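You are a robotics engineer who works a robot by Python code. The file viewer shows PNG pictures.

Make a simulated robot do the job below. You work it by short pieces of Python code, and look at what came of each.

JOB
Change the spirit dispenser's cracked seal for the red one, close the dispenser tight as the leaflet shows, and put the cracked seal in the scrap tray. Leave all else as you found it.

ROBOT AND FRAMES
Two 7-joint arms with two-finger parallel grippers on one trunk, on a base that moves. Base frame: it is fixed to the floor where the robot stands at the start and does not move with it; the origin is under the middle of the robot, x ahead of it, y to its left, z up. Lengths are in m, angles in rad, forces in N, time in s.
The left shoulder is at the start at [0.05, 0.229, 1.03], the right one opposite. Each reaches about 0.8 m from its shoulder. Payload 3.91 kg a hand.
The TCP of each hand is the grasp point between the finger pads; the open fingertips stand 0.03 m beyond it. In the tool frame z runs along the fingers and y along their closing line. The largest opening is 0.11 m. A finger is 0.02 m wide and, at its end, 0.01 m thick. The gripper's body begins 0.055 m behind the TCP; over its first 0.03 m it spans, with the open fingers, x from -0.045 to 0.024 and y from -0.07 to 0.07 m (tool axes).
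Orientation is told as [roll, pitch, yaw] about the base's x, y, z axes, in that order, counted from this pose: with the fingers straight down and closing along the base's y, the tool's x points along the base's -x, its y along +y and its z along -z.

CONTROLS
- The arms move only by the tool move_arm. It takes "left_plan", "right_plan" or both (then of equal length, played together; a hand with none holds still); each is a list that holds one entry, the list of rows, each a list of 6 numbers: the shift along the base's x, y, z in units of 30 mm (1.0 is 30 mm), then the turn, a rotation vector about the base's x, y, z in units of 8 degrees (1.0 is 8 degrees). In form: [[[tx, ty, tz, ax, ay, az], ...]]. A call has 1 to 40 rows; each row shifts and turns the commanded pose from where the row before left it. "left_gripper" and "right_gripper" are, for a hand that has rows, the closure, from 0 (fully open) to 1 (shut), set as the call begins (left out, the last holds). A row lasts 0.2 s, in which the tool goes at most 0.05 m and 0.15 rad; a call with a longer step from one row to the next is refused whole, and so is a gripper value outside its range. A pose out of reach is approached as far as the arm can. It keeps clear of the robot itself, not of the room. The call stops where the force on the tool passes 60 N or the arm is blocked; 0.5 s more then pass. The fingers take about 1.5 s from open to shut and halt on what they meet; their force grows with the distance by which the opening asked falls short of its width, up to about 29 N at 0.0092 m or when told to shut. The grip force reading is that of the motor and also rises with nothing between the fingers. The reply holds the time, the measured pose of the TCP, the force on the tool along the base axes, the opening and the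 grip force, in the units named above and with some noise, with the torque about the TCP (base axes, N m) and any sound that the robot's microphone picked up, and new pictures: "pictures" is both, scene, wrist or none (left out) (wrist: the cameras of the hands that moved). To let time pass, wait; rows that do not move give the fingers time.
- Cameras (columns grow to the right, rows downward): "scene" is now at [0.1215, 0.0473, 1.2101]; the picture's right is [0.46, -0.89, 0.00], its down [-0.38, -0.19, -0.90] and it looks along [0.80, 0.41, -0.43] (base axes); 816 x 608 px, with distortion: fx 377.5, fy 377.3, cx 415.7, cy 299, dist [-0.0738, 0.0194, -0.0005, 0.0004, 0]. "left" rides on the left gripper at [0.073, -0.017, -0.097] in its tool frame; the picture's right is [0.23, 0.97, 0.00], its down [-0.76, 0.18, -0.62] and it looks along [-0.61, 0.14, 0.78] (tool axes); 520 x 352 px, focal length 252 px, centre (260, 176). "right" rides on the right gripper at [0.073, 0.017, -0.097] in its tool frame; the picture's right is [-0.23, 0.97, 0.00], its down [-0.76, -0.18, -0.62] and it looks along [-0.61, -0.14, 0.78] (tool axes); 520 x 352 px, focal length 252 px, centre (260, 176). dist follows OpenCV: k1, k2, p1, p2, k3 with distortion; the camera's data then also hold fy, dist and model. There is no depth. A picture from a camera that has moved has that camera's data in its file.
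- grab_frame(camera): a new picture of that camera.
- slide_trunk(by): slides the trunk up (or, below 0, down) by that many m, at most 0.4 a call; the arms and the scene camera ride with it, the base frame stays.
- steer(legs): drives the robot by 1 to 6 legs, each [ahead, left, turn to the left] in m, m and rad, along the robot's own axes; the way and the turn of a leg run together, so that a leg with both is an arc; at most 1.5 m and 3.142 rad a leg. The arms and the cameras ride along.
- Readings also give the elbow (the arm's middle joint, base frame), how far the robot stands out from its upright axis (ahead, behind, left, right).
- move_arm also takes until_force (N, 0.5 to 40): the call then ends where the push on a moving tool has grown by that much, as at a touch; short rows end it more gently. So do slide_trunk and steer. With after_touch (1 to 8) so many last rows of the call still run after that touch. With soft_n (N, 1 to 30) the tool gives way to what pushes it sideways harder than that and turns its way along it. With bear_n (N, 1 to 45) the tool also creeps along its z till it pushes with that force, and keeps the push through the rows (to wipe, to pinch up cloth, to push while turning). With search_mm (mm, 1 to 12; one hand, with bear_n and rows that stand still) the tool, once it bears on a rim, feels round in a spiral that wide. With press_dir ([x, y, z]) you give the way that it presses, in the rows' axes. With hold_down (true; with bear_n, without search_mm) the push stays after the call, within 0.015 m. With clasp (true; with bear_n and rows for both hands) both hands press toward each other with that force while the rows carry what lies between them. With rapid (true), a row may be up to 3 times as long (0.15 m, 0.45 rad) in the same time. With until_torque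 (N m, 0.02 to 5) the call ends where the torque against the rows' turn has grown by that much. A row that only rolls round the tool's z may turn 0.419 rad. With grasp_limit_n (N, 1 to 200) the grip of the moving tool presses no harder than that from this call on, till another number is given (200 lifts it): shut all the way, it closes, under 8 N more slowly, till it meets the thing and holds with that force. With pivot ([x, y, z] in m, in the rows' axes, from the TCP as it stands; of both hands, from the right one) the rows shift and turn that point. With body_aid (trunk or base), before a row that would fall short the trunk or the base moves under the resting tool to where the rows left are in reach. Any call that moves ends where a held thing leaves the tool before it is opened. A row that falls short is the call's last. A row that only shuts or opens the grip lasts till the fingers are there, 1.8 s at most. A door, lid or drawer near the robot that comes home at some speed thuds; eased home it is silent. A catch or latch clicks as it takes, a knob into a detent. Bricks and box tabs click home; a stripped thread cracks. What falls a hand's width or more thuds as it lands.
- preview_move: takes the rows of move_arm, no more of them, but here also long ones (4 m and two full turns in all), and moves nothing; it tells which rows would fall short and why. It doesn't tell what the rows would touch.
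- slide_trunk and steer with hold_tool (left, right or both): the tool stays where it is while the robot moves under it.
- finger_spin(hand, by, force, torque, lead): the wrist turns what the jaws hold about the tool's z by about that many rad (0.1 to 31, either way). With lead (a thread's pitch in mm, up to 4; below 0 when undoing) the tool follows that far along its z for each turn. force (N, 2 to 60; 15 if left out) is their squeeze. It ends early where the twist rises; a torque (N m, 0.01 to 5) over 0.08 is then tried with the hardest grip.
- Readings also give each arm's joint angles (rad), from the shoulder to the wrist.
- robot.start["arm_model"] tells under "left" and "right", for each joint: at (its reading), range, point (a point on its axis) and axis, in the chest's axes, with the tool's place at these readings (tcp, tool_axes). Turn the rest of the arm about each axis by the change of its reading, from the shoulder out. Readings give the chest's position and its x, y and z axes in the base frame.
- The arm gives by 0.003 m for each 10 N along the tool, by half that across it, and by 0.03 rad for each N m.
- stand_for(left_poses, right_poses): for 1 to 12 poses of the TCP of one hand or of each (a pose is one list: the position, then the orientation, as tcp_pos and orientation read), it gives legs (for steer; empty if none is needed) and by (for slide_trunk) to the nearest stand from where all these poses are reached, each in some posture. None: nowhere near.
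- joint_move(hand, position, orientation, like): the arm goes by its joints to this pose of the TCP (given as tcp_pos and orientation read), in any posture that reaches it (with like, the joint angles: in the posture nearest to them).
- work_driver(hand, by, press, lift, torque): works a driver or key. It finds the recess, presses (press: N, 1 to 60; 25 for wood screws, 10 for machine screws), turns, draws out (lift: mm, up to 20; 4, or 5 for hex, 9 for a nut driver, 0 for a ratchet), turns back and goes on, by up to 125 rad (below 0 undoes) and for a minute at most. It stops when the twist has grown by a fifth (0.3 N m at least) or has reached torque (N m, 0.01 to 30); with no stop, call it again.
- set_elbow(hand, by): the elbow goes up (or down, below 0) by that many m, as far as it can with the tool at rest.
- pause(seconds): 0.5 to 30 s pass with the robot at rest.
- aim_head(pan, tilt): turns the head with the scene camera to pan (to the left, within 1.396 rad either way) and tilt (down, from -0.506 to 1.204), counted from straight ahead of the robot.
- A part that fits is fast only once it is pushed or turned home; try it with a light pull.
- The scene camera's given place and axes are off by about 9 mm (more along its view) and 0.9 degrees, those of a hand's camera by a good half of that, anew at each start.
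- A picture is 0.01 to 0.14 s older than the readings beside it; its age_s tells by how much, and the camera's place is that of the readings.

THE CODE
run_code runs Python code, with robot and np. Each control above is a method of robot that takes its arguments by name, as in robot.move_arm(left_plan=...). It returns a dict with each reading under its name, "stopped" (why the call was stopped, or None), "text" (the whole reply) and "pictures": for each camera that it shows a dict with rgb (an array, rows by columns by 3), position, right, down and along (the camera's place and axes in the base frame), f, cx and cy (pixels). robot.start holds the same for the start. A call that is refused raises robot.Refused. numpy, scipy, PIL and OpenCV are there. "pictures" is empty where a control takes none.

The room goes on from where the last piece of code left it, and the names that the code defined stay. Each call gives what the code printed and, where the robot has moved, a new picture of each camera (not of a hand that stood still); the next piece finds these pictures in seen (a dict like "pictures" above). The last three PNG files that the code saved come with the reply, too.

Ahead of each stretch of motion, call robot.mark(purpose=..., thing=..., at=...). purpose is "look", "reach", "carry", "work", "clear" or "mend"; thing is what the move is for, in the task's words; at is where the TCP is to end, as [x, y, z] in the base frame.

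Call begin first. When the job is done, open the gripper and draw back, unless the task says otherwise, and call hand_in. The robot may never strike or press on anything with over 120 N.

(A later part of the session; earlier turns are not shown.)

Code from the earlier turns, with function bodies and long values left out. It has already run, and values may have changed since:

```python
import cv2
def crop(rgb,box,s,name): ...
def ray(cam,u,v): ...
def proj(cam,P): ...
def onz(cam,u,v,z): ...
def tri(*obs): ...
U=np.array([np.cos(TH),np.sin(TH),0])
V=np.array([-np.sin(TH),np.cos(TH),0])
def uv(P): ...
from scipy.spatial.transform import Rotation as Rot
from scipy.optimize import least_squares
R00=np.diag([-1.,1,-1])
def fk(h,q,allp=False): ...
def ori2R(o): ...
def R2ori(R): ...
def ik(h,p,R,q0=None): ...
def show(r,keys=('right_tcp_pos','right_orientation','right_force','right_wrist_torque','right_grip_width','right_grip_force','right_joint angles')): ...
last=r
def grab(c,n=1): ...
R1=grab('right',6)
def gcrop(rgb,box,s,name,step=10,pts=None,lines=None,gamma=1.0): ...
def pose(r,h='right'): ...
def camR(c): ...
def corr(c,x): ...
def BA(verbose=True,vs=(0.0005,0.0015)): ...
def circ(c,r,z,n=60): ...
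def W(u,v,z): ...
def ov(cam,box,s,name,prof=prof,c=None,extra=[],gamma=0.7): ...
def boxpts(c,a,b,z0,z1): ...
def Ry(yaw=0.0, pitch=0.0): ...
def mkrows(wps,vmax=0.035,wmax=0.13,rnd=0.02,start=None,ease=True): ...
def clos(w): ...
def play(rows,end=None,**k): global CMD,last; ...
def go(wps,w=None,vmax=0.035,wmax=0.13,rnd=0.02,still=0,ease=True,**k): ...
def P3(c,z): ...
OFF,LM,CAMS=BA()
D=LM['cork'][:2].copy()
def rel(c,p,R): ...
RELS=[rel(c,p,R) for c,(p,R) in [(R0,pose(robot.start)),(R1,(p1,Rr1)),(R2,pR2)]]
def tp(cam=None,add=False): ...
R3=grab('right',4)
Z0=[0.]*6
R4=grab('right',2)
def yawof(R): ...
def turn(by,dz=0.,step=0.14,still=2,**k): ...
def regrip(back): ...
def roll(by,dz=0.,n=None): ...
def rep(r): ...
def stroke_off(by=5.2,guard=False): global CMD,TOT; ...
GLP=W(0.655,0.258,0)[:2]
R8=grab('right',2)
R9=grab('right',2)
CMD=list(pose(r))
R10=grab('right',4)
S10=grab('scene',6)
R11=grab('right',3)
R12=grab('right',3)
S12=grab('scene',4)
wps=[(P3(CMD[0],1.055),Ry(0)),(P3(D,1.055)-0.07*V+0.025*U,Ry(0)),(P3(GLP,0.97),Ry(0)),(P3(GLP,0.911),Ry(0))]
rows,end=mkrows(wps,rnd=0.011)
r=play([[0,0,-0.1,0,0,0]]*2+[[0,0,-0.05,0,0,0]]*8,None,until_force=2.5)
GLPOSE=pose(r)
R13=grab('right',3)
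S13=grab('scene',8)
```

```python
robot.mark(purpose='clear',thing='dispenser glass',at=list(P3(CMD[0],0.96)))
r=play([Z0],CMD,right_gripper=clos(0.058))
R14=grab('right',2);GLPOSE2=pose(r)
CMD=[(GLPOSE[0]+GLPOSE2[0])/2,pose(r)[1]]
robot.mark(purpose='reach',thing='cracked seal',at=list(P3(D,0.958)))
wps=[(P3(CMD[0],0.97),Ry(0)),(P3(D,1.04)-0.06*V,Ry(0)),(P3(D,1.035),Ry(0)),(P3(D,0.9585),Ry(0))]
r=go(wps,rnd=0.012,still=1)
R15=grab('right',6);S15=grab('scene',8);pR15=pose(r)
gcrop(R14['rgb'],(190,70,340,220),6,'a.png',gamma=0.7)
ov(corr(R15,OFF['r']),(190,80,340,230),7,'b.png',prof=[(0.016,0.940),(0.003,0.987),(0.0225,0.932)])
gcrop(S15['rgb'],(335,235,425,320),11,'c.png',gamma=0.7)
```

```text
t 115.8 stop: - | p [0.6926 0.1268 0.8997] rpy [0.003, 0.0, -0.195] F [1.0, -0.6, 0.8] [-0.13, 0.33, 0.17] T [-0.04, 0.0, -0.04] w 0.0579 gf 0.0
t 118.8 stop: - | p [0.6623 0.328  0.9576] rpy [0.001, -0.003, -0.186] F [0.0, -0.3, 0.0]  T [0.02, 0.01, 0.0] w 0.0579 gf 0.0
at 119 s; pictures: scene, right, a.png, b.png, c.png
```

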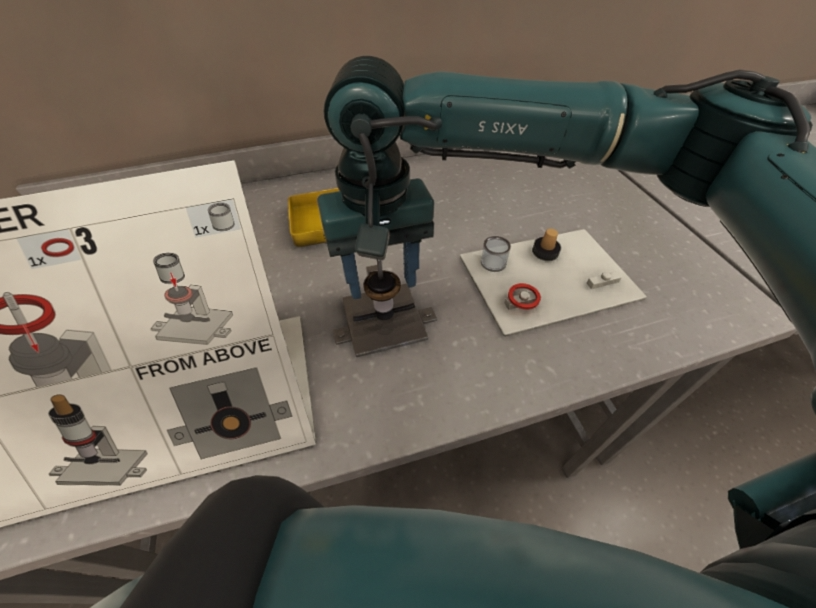

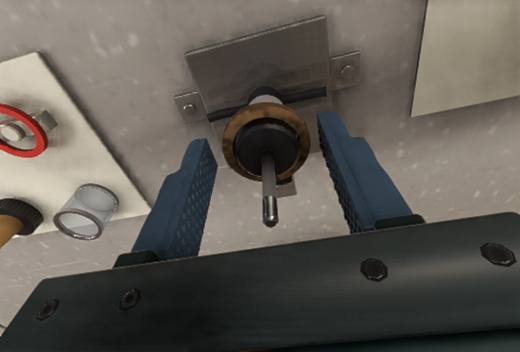

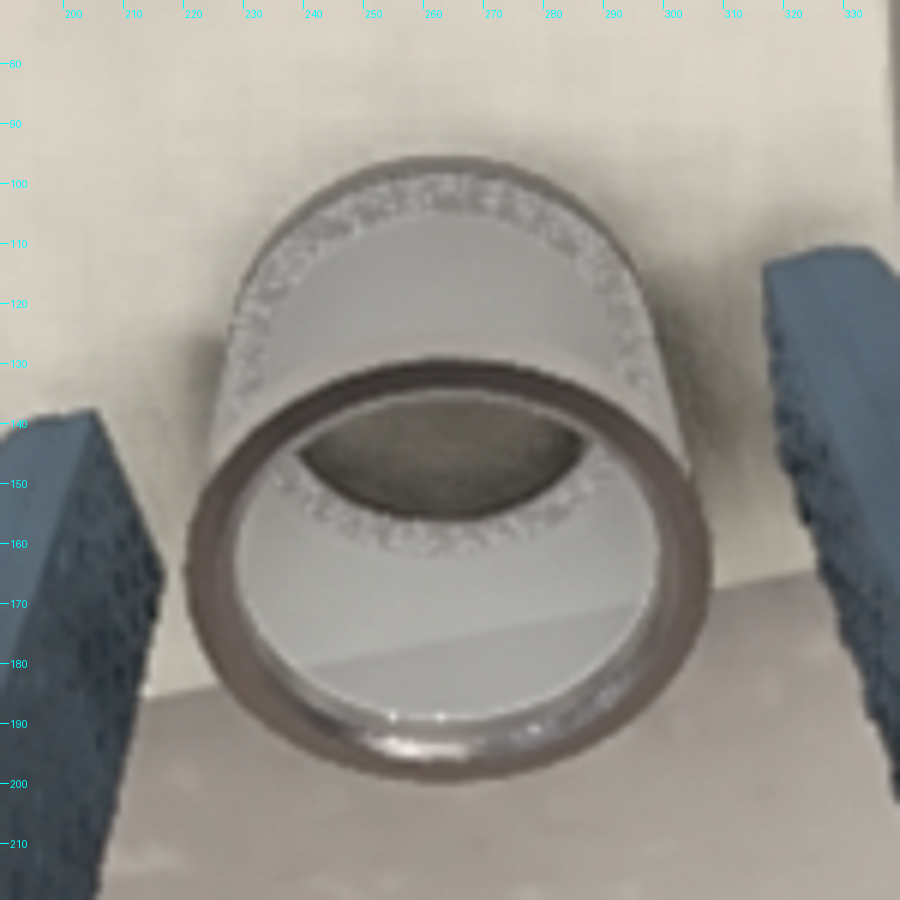

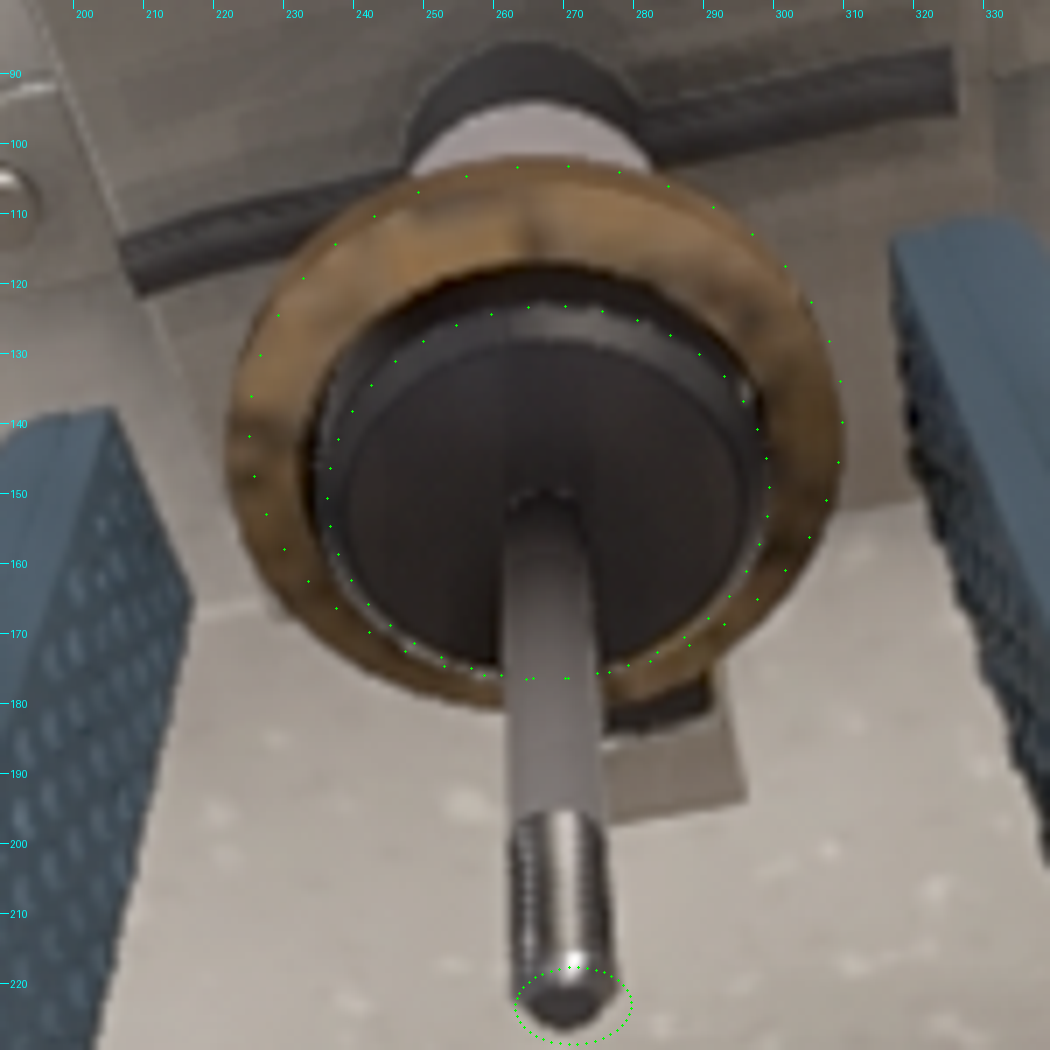

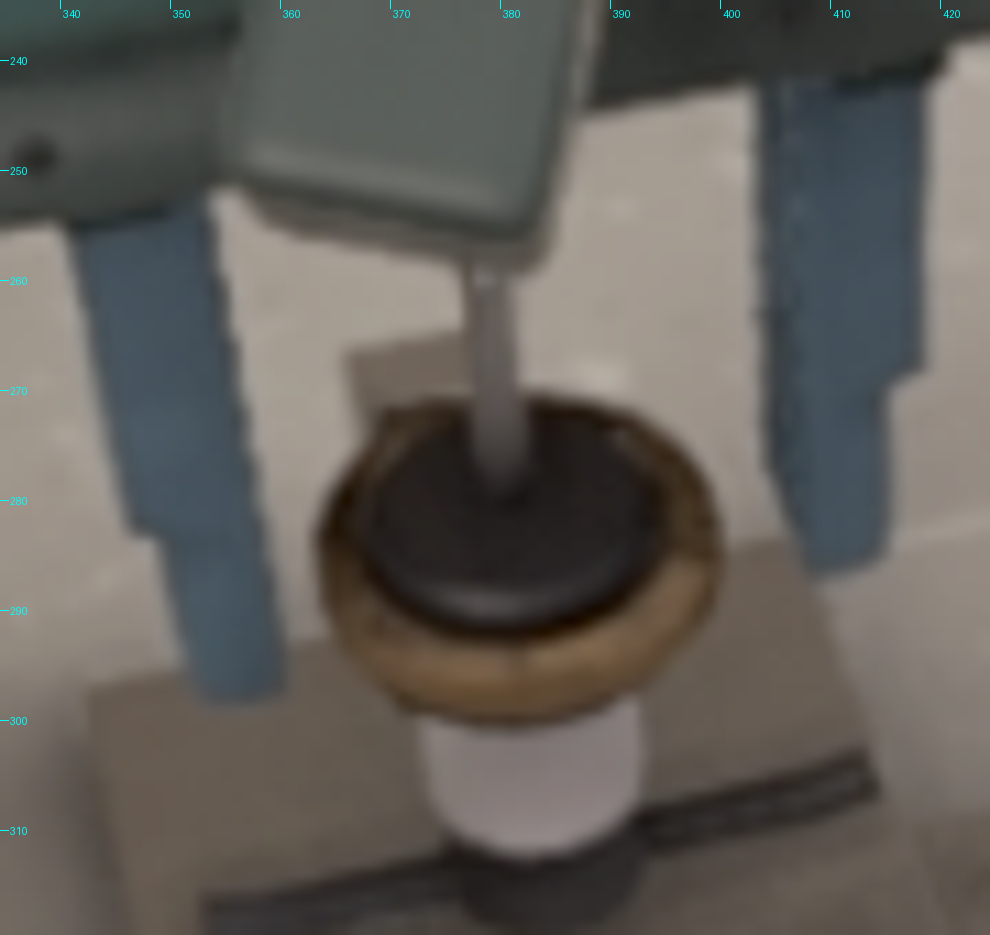

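```python
def play(rows,end=None,**k):
    global last,CMD
    r=robot.move_arm(right_plan=[rows],**k);last=r;rep(r)
    A=np.array(rows)
    if any(a in k for a in('soft_n','bear_n')): CMD=list(pose(r))
    elif r['stopped']:
        if np.abs(A[:,[0,1,3,4,5]]).max()<1e-9: CMD=[P3(CMD[0],pose(r)[0][2]),CMD[1]]
        else: CMD=list(pose(r))
    elif end is None:
        R=CMD[1]
        for a in A: R=Rot.from_rotvec(a[3:]*np.radians(8)).as_matrix()@R
        CMD=[CMD[0]+A[:,:3].sum(0)*0.03,R]
    else: CMD=[np.array(end[0]),end[1]]
    return r
def shift(d): return [float(x) for x in np.array(d)/0.03]+[0.,0.,0.]
d=0.0019*V-0.0003*U
robot.mark(purpose='work',thing='cracked seal',at=list(P3(D,0.972)))
r=play([shift(d)]+[Z0]*5,[P3(D,0.958),CMD[1]],right_gripper=1.0,grasp_limit_n=12)
R16=grab('right',4);OLD_GRIP=pose(r)
gcrop(R16['rgb'],(190,80,340,230),6,'a.png',gamma=0.7)
if 0.040<r['right_grip_width']<0.049:
    r=play([[0,0,0.06,0,0,0]]*2+[[0,0,0.17,0,0,0]]*2,None,until_force=8)
R17=grab('right',4);S17=grab('scene',6)
gcrop(R17['rgb'],(190,80,340,230),6,'b.png',gamma=0.7)
gcrop(S17['rgb'],(335,235,425,320),11,'c.png',gamma=0.7)
```

```text
t 120.1 stop: - | p [0.6612 0.3302 0.9568] rpy [0.0, -0.002, -0.186] F [0.8, -0.9, -0.4] [-0.35, -0.46, 0.05] T [-0.02, 0.02, 0.0] w 0.0454 gf 11.7
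t 121.3 stop: - | p [0.6636 0.3318 0.9702] rpy [0.0, -0.002, -0.186] F [-0.8, 0.1, 0.0]  T [0.05, 0.0, -0.02] w 0.0453 gf 11.0
at 121 s; pictures: scene, right, a.png, b.png, c.png
```

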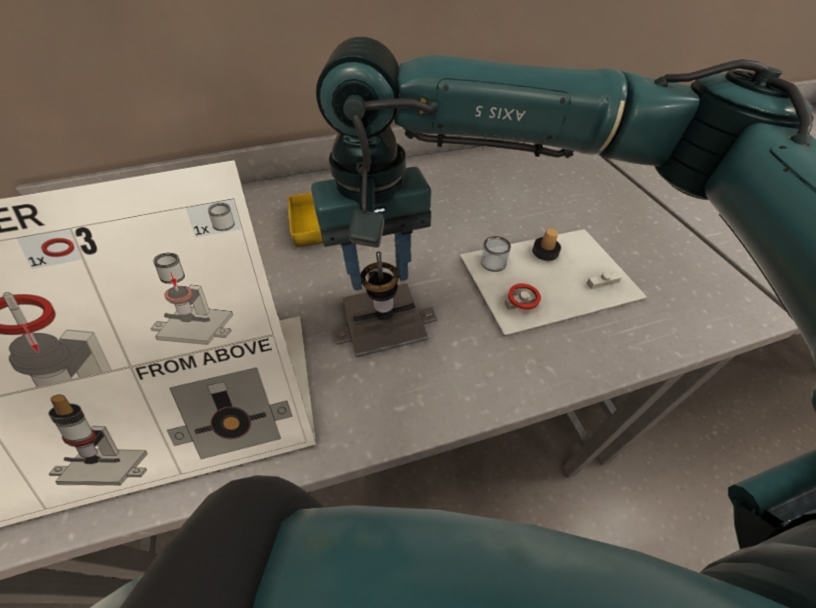

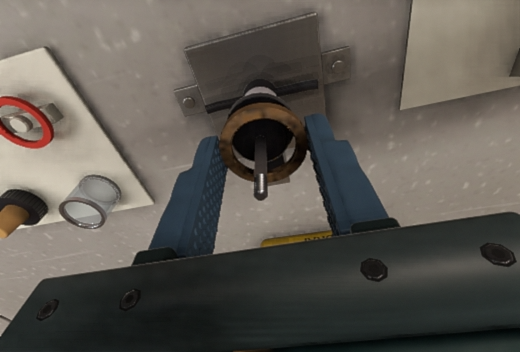

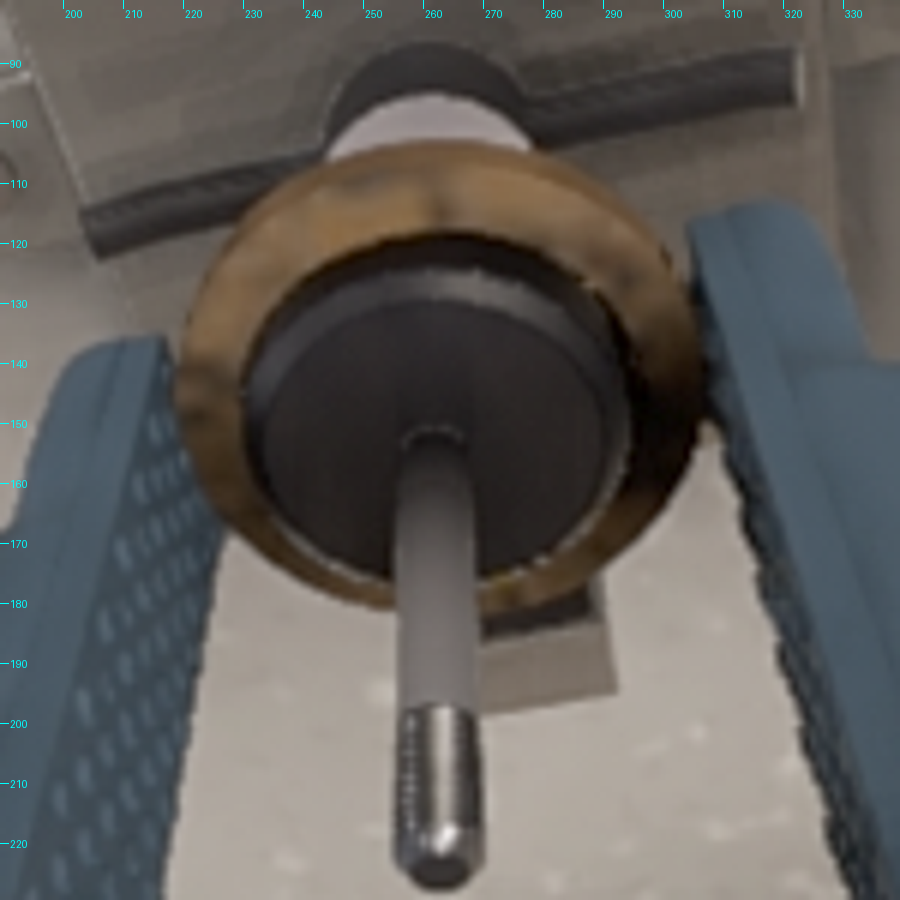

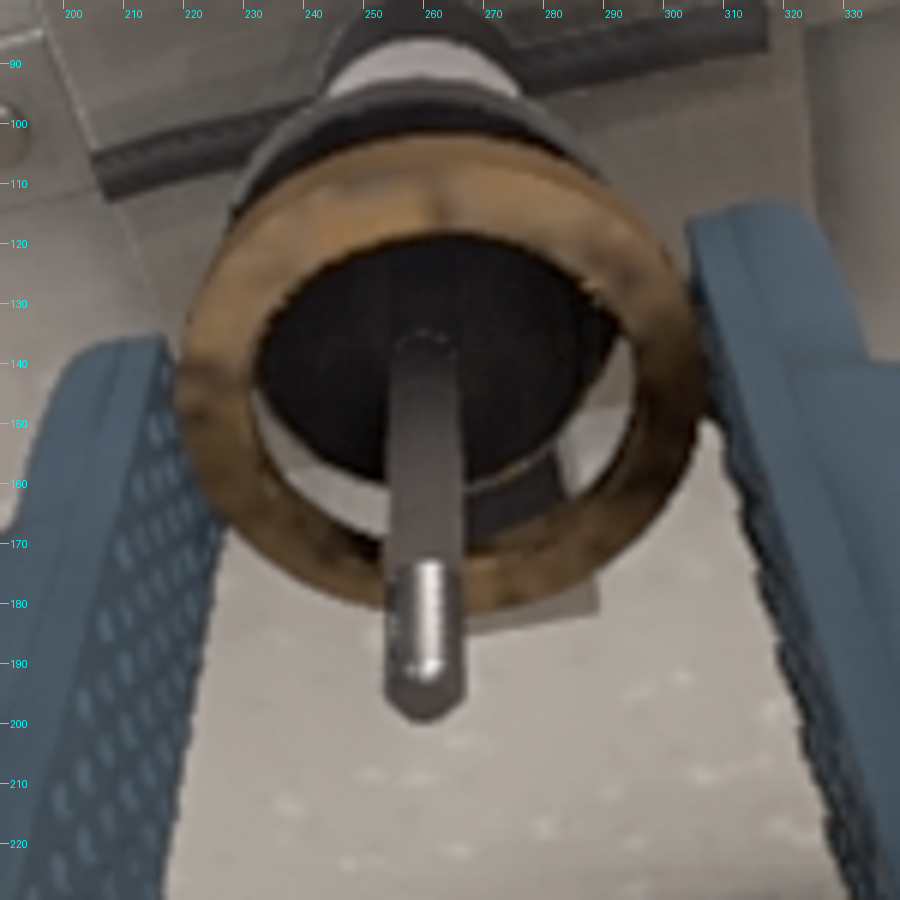

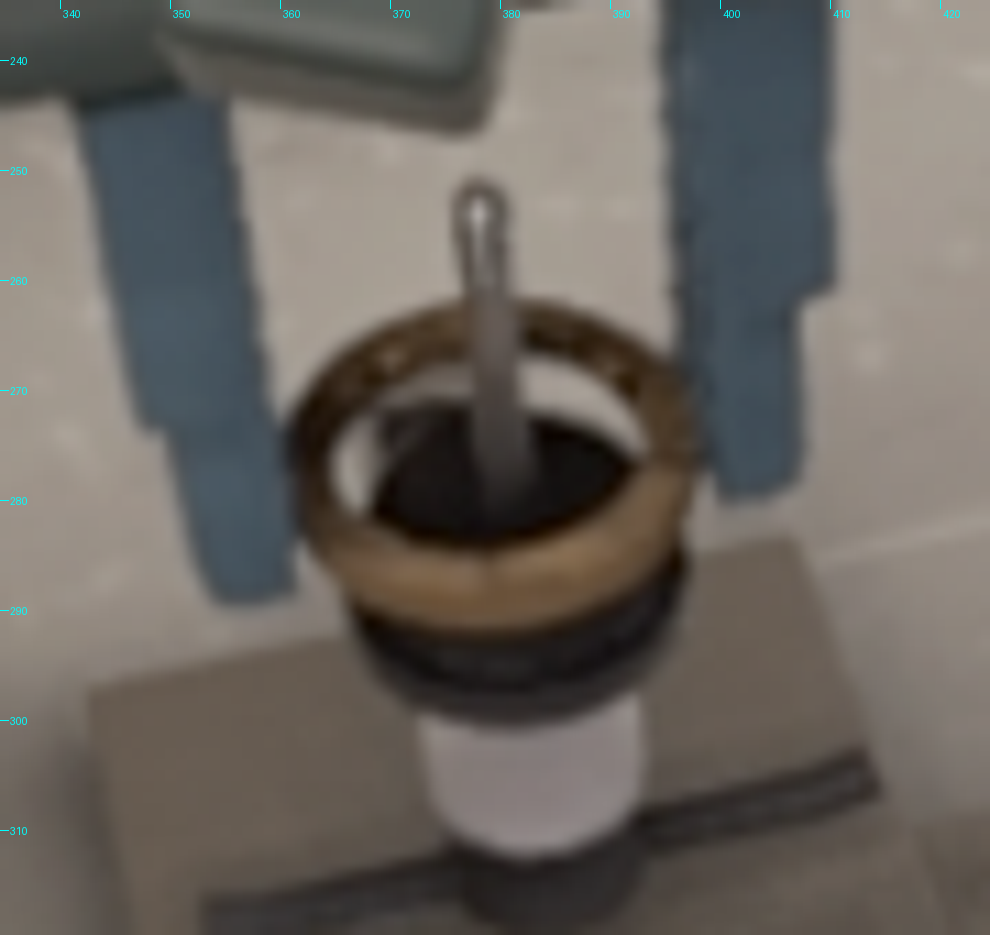

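```python
TR=W(0.828,0.472,0.897)
wps=[(P3(CMD[0],1.04),Ry(0)),(W(0.68,0.455,1.04),Ry(0,-0.12)),(W(0.82,0.47,0.95),Ry(0,-0.33)),(TR,Ry(0,-0.35))]
rows,end=mkrows(wps,rnd=0.012)
print(np.cumsum(np.array(rows)[:5,:3],0)*0.03)
pv=robot.preview_move(right_plan=[rows+[[0,0,-0.4,0,0,0]]]);print(pv['text'])
```

```text
[[ 0.      0.      0.012 ]
 [ 0.     -0.      0.0377]
 [ 0.0069 -0.0012  0.0651]
 [ 0.0376 -0.0066  0.0682]
 [ 0.0714 -0.0124  0.0681]]
every row is in reach
at 121 s; pictures: scene
```

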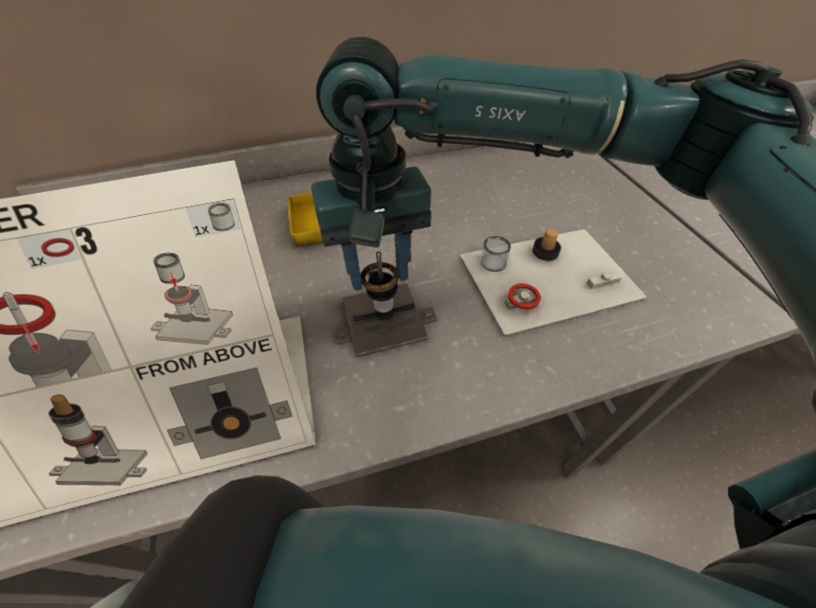

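```python
robot.mark(purpose='carry',thing='cracked seal to scrap tray',at=list(TR))
r=play(rows,end);print(r['right_joint angles'],r['right_elbow'])
R18=grab('right',3);S18=grab('scene',6)
gcrop(S18['rgb'],(270,150,400,260),8,'c.png',gamma=0.7)
```

```text
t 124.3 stop: - | p [0.9052 0.3037 0.8962] rpy [-0.003, -0.349, -0.19] F [-0.6, -0.4, -0.4]  T [-0.02, 0.0, 0.02] w 0.0453 gf 11.2
[1.443, -0.017, -1.548, 0.546, -1.862, 1.187, -2.52] [0.557, 0.2238, 1.1052]
at 124 s; pictures: scene, right, c.png
```

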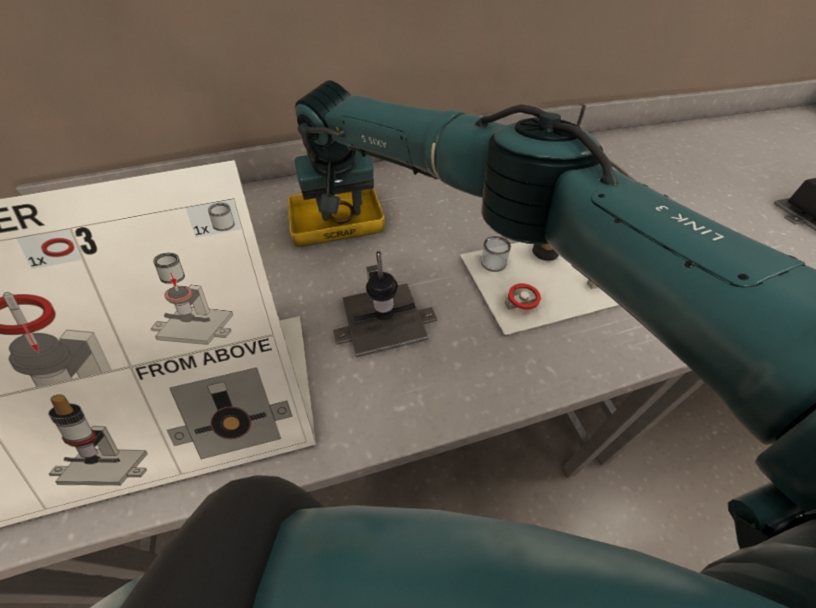

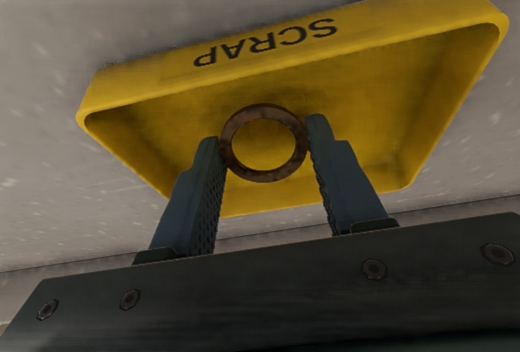

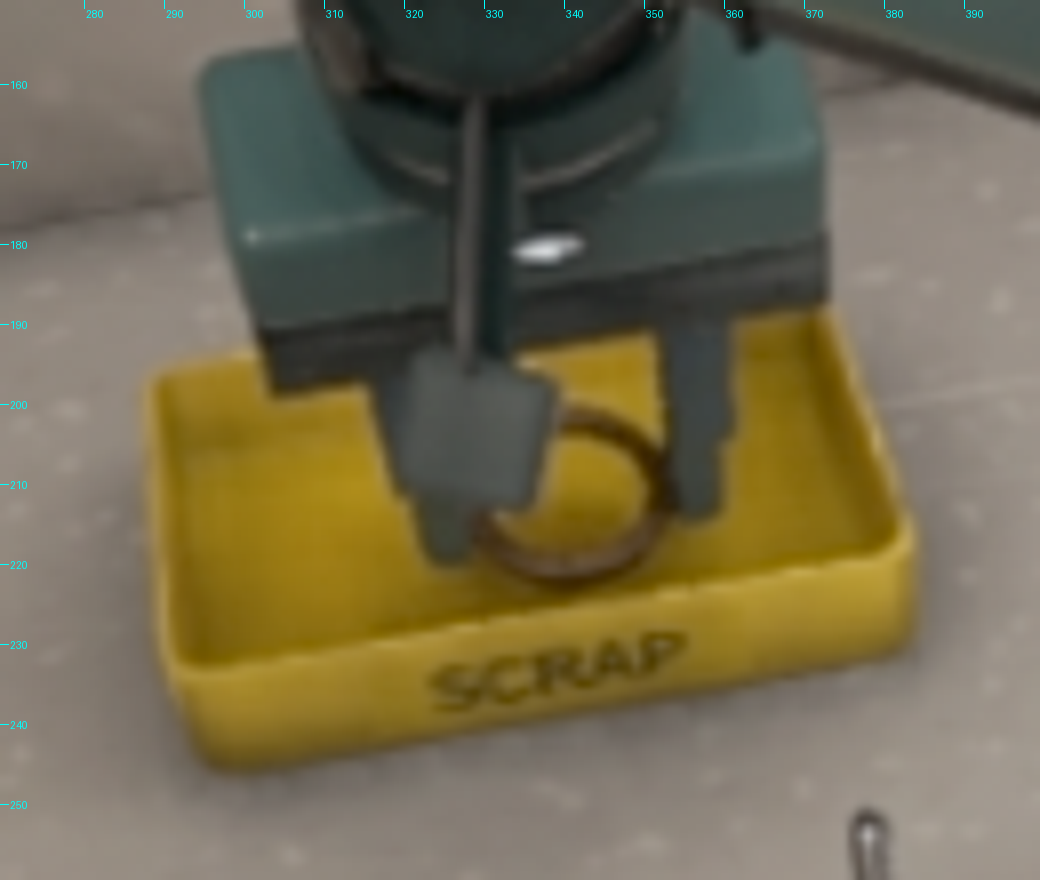

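```python
r=play([[0,0,-0.06,0,0,0]]*4,None,until_force=2.0)
robot.mark(purpose='clear',thing='cracked seal',at=list(CMD[0]))
r=play([Z0],CMD,right_gripper=clos(0.06))
def redmask(rgb):
    a=rgb.astype(float);return (a[...,0]-np.maximum(a[...,1],a[...,2]))/(a.sum(2)/3+20)
from skimage import measure
```

```text
t 125.4 stop: - | p [0.906  0.3023 0.889 ] rpy [-0.003, -0.346, -0.189] F [0.3, 0.2, -0.4]  T [-0.01, 0.03, 0.0] w 0.0453 gf 11.1
t 126.2 stop: - | p [0.9055 0.302  0.8892] rpy [0.002, -0.349, -0.191] F [0.4, 1.0, 0.3] [-0.16, 0.0, -0.09] T [0.02, -0.01, 0.0] w 0.0606 gf 0.1
Traceback (most recent call last):
  File "code39", line 7, in <module>
    from skimage import measure
ModuleNotFoundError: No module named 'skimage'
at 126 s; pictures: scene, right
```

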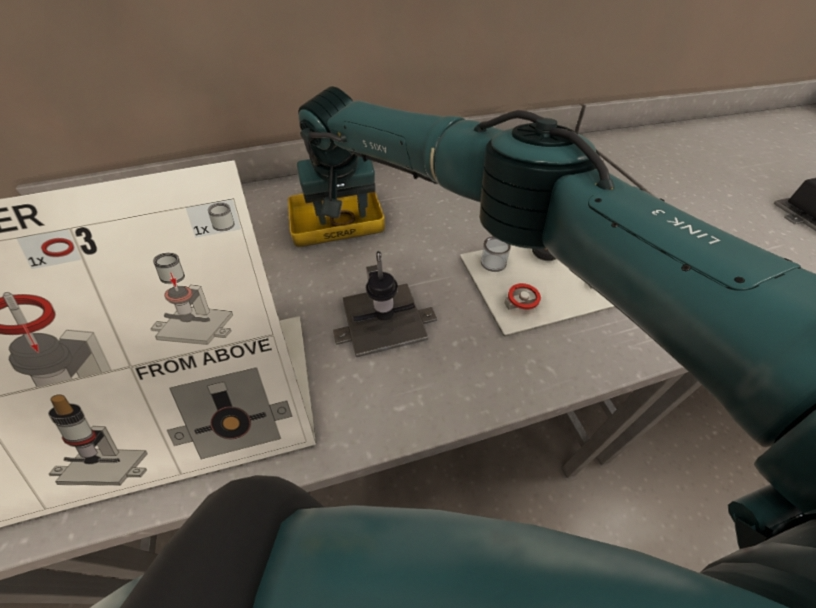

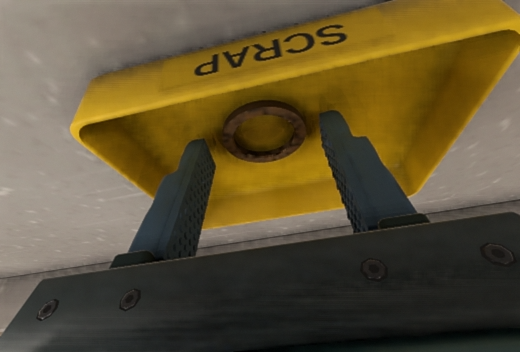

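```python
def redpts(cam,box,thr=0.45):
    m=redmask(cam['rgb'])[box[1]:box[3],box[0]:box[2]].astype(np.float32)
    s=6;M=cv2.resize(m,None,fx=s,fy=s,interpolation=cv2.INTER_CUBIC)
    t=0.5*(np.percentile(M,97)+np.percentile(M,30))
    cs,h=cv2.findContours((M>t).astype(np.uint8),cv2.RETR_CCOMP,cv2.CHAIN_APPROX_NONE)
    cs=sorted(cs,key=cv2.contourArea)[::-1][:2]
    return [(c[::6,0,:]+.5)/s-.5+box[:2] for c in cs]
def sil_res(cam,pts,c,ro,z0,z1,inner=False):
    # signed distance of rays from the outline of a short cylinder
    out=[]
    o=cam['position'];Dd=np.array([ray(cam,*p)[1] for p in pts])
    zs=np.linspace(z0,z1,5)
    rr=np.array([np.linalg.norm((o+Dd*((z-o[2])/Dd[:,2])[:,None])[:,:2]-c,axis=1) for z in zs])
    return (rr.max(0) if inner else rr.min(0))-ro
RV=[(corr(R3,OFF['r']),(110,170,170,220)),(corr(R12,OFF['r']),(2,82,80,150)),(corr(R1,OFF['r']),(105,140,145,172)),(CAMS['S2'],(500,275,548,313)),(corr(S13,OFF['s']),(500,275,548,315)),(corr(R4,OFF['r']),(108,170,168,220))]
RP=[redpts(c,b) for c,b in RV]
def f(x):
    r=[]
    for (c,b),(po,pi) in zip(RV,RP):
        r+=list(sil_res(c,po,x[:2],x[2],x[3]-x[4]/2,x[3]+x[4]/2))+list(sil_res(c,pi,x[:2],x[5],x[3]-x[4]/2,x[3]+x[4]/2,True))
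    return np.array(r)*1000
s=least_squares(f,[0.606,0.136,0.023,0.868,0.005,0.017],x_scale=0.001,loss='soft_l1');print(s.x,np.std(s.fun),uv(P3(s.x[:2],s.x[3])))
RED=s.x[:2].copy();REDZ=s.x[3]
ov(RV[1][0],(0,80,100,160),10,'a.png',prof=[(s.x[2],REDZ-s.x[4]/2),(s.x[2],REDZ+s.x[4]/2),(s.x[5],REDZ+s.x[4]/2)],c=RED)
ov(RV[0][0],(100,160,180,225),12,'b.png',prof=[(s.x[2],REDZ-s.x[4]/2),(s.x[2],REDZ+s.x[4]/2),(s.x[5],REDZ+s.x[4]/2)],c=RED)
```

```text
[0.6054 0.1373 0.0226 0.8697 0.003  0.0172] 0.8088541157954607 [0.567  0.2526 0.8697]
at 126 s; pictures: a.png, b.png
```

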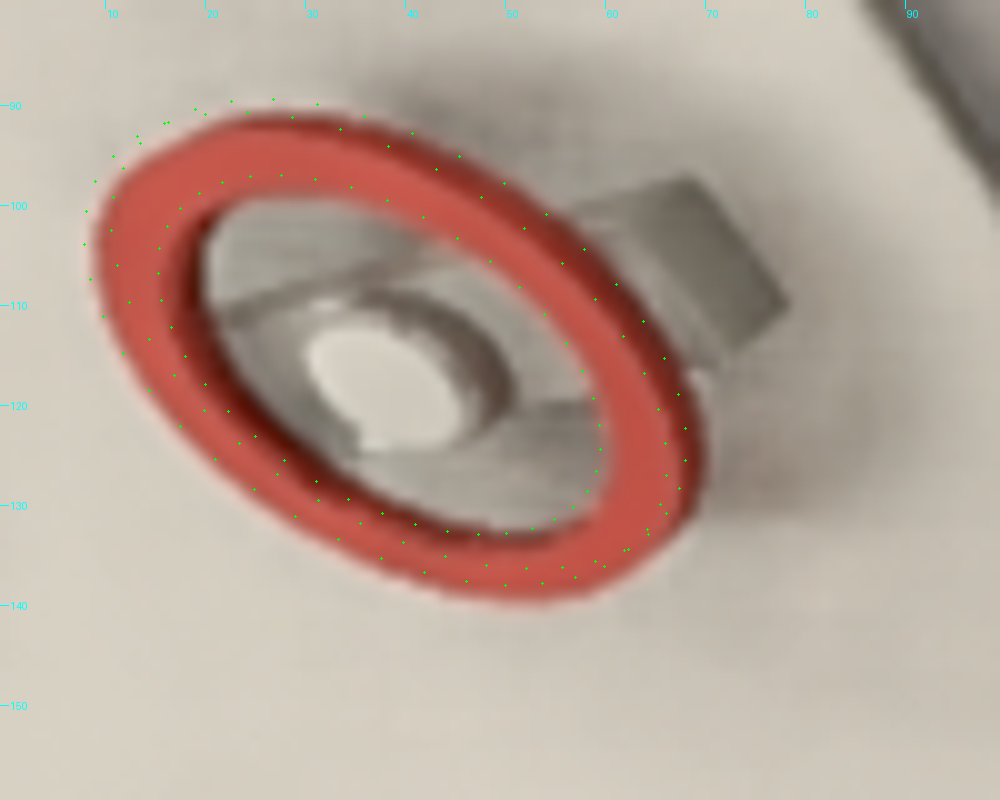

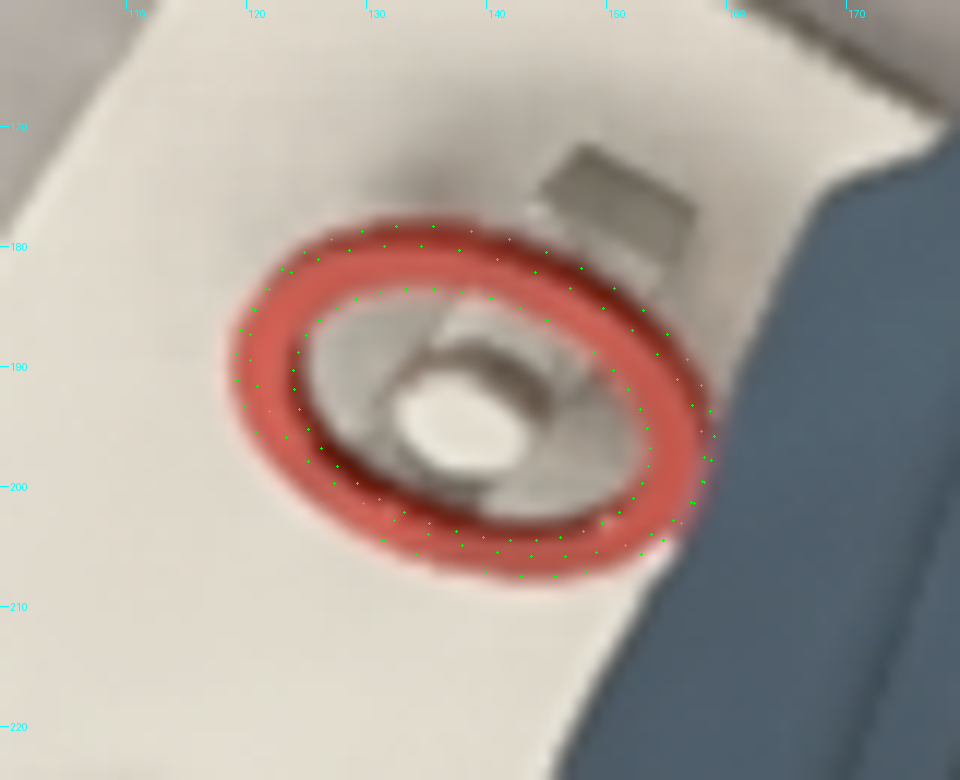

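```python
CMD=[np.array([0.9055,0.3027,0.8892]),Ry(0,-0.35)]
YR=-1.3
robot.mark(purpose='reach',thing='red seal',at=list(P3(RED,0.895)))
wps=[(W(0.81,0.465,0.965),Ry(0,-0.33)),(W(0.69,0.36,0.99),Ry(-0.6,-0.1)),(P3(RED,0.95),Ry(YR)),(P3(RED,0.896),Ry(YR))]
rows,end=mkrows(wps,rnd=0.014,wmax=0.14)
print(len(rows),robot.preview_move(right_plan=[rows])['text'])
r=play(rows+[Z0],end)
R19=grab('right',6);S19=grab('scene',6)
gcrop(R19['rgb'],(190,80,340,230),6,'a.png',gamma=0.8)
gcrop(S19['rgb'],(480,240,580,330),10,'c.png',gamma=0.8)
```

```text
16 every row is in reach
t 130.0 stop: - | p [0.6064 0.1369 0.8954] rpy [-0.002, -0.003, -1.486] F [-0.3, -0.5, 0.7]  T [-0.01, -0.01, 0.01] w 0.0606 gf 0.1
at 130 s; pictures: scene, right, a.png, c.png
```

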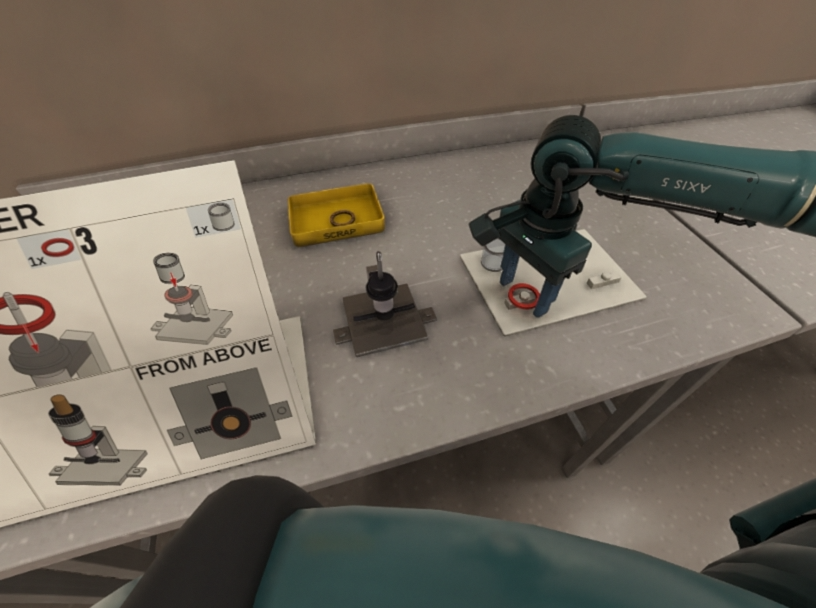

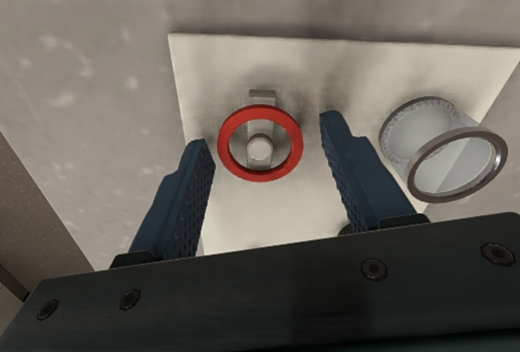

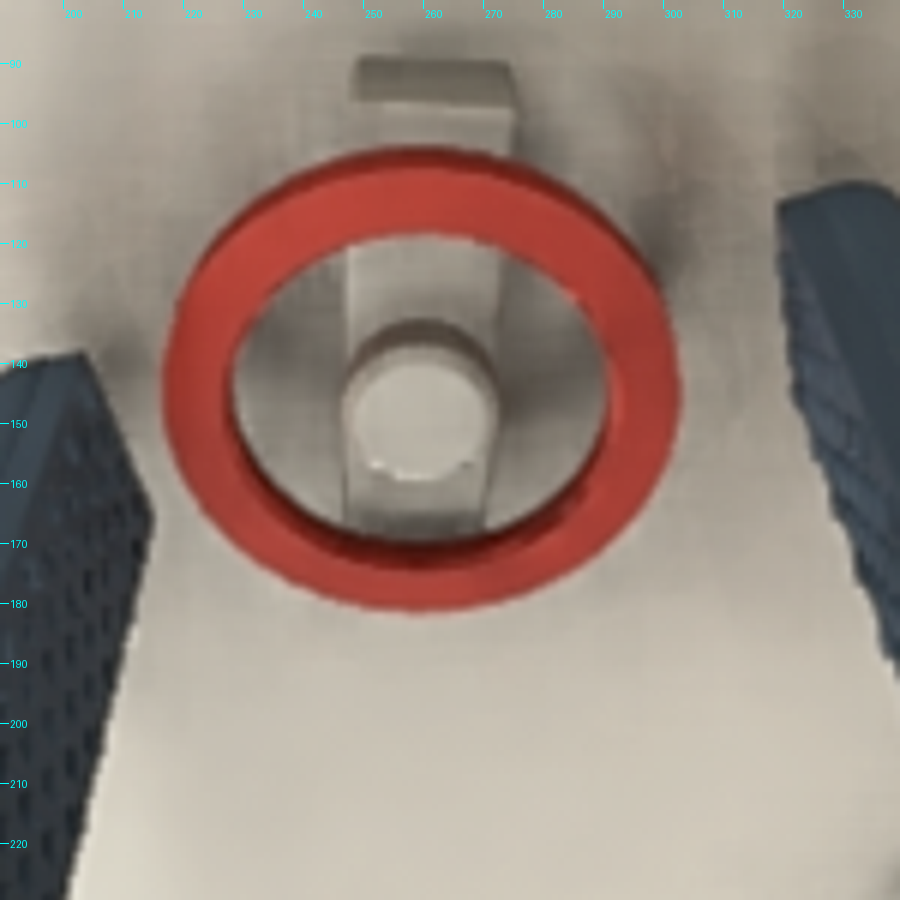

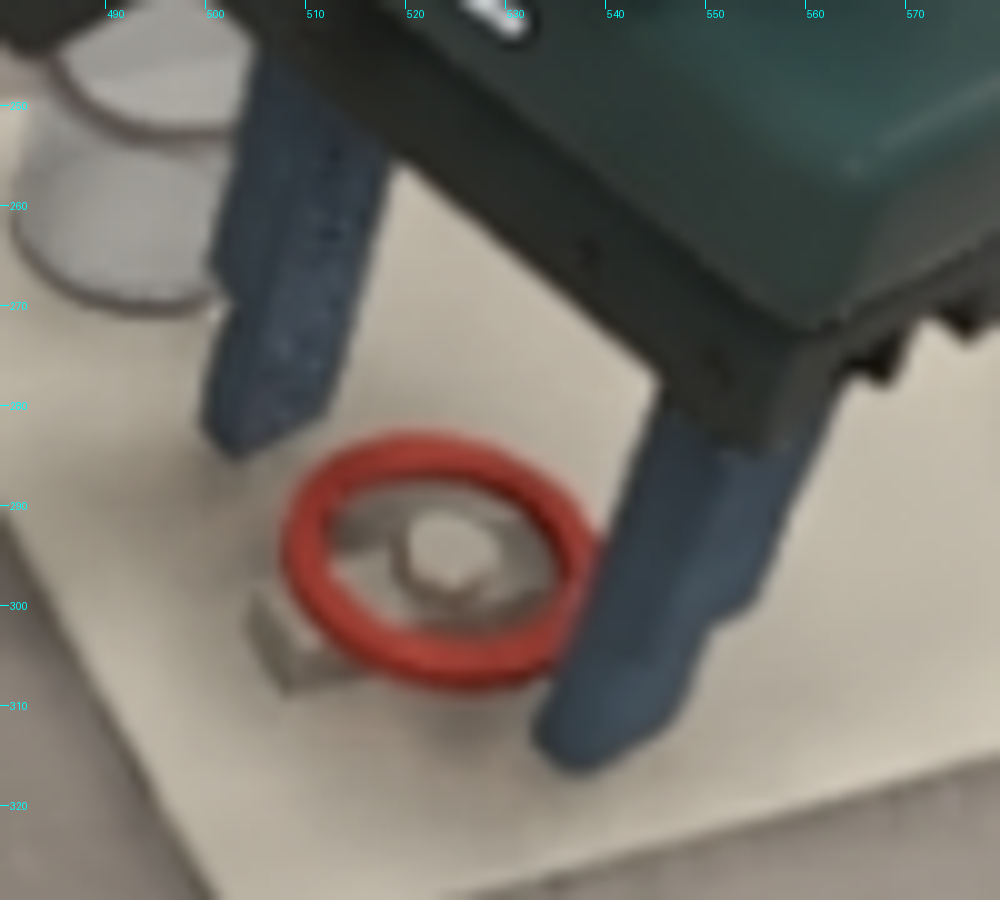

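```python
def toolcam(rgb):
    # camera in a frame that rides with the tool but has z up (x ahead, y left when the yaw is 0)
    o=np.array([0.0728,0.017,-0.0967]);Rc=Rot.from_matrix([b for a,b in RELS]).mean().as_matrix()
    Rc=R00@Rc
    return corr(dict(position=R00@o,right=Rc[:,0],down=Rc[:,1],along=Rc[:,2],f=251.7,cx=260.,cy=176.,rgb=rgb),OFF['r'])
def fitring(rgb,ro=None,box=(205,90,320,195),thr=None):
    c=toolcam(rgb);po,pi=redpts(c,box)
    def f(x):
        r0=x[5] if ro is None else ro
        return np.r_[sil_res(c,po,x[:2],r0,x[2]-x[3]/2,x[2]+x[3]/2),sil_res(c,pi,x[:2],x[4],x[2]-x[3]/2,x[2]+x[3]/2,True),(x[5]-0.0228)*0.3]*1000
    s=least_squares(f,[0,0,-0.025,0.004,0.017,0.0228],x_scale=0.001,loss='soft_l1',f_scale=0.3);return s.x,np.std(s.fun)
for ro in (0.0225,0.0228,0.023,0.0233,None): print(ro,fitring(R19['rgb'],ro))
c=toolcam(R16['rgb'])
ov(c,(190,80,340,230),6,'a.png',prof=[(0.023,-0.0215),(0.023,-0.0265)],c=[0,0])
c=toolcam(R8['rgb'])
ov(c,(190,80,340,230),6,'b.png',prof=[(0.0215,-0.0185),(0.0215,-0.0325),(0.0095,0.009)],c=[0,0])
```

```text
0.0225 (array([-0.001 , -0.0018, -0.0233,  0.0027,  0.0168,  0.0228]), np.float64(0.12597574895445446))
0.0228 (array([-0.0001, -0.002 , -0.0248,  0.0028,  0.017 ,  0.0228]), np.float64(0.1276556807497641))
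0.023 (array([ 0.0005, -0.0021, -0.0258,  0.0028,  0.0172,  0.0228]), np.float64(0.12877564456110044))
0.0233 (array([ 0.0014, -0.0023, -0.0273,  0.0028,  0.0174,  0.0228]), np.float64(0.1304556018090874))
None (array([-0.0473,  0.0091,  0.0531,  0.0009,  0.0055,  0.0074]), np.float64(0.2355511416854345))
at 130 s; pictures: a.png, b.png
```

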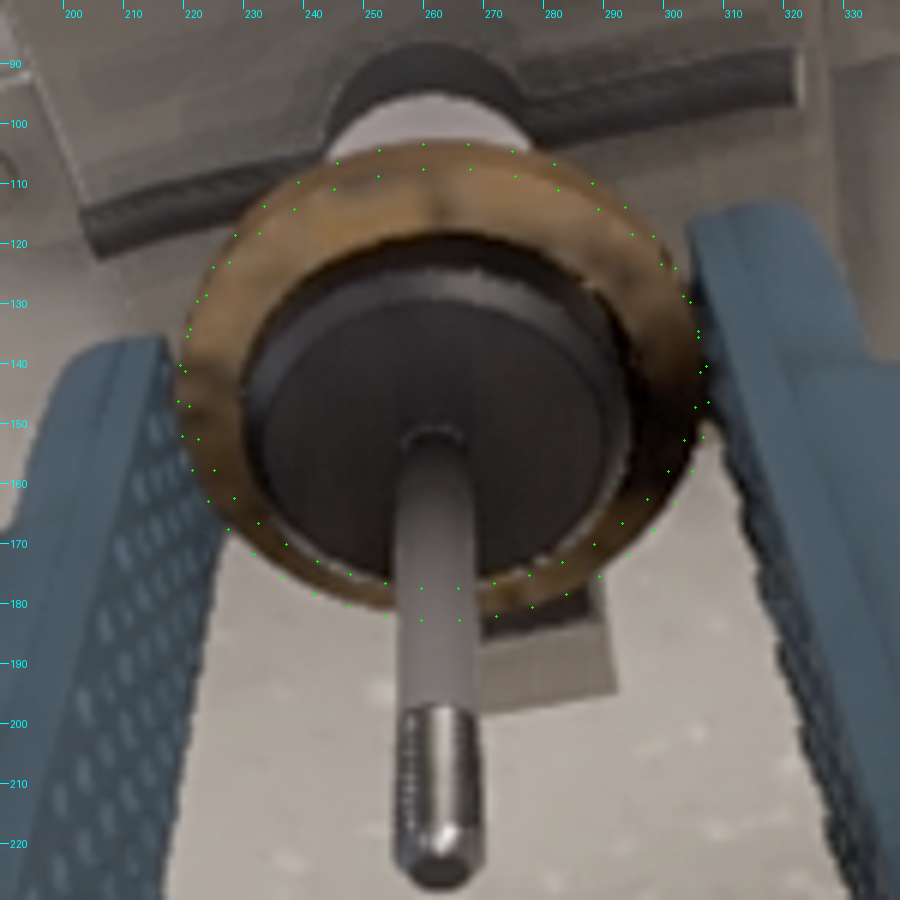

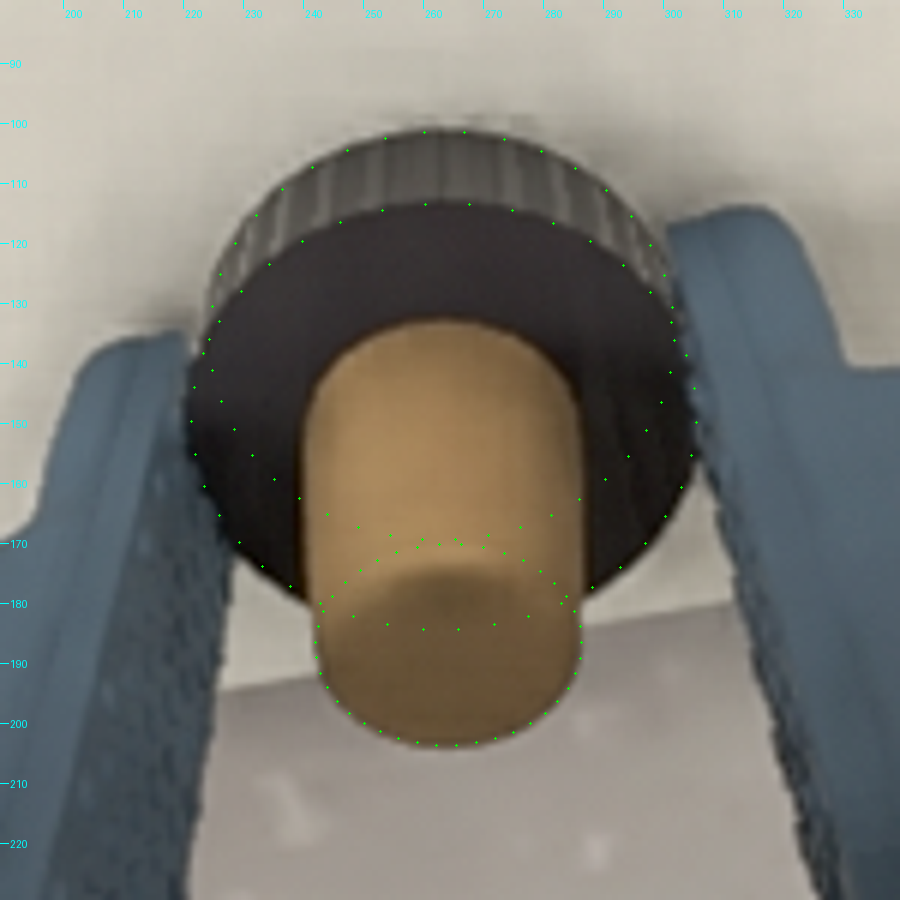

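```python
def toolvec(v,R=None): return (CMD[1] if R is None else R)@R00.T@np.array(v)
d=toolvec([0.0002,-0.002,0])
robot.mark(purpose='reach',thing='red seal',at=list(CMD[0]+d))
r=play([shift(d)]+[Z0]*5,None,right_gripper=1.0,grasp_limit_n=12)
R20=grab('right',6)
for ro in (0.0225,0.0228,0.023): print(ro,fitring(R20['rgb'],ro))
gcrop(R20['rgb'],(190,80,340,230),6,'a.png',gamma=0.8)
```

```text
t 131.2 stop: - | p [0.6048 0.137  0.8965] rpy [0.0, -0.003, -1.486] F [0.6, -0.5, 0.6] [0.07, 0.35, -0.03] T [0.02, 0.05, 0.01] w 0.0442 gf 10.8
0.0225 (array([-0.001 ,  0.0002, -0.0233,  0.0028,  0.0169,  0.0228]), np.float64(0.15750664011595894))
0.0228 (array([-0.    ,  0.    , -0.0248,  0.0029,  0.0171,  0.0228]), np.float64(0.1596182486648293))
0.023 (array([ 0.0006, -0.0001, -0.0258, -0.0029,  0.0172,  0.0228]), np.float64(0.16102616888156207))
at 131 s; pictures: scene, right, a.png
```

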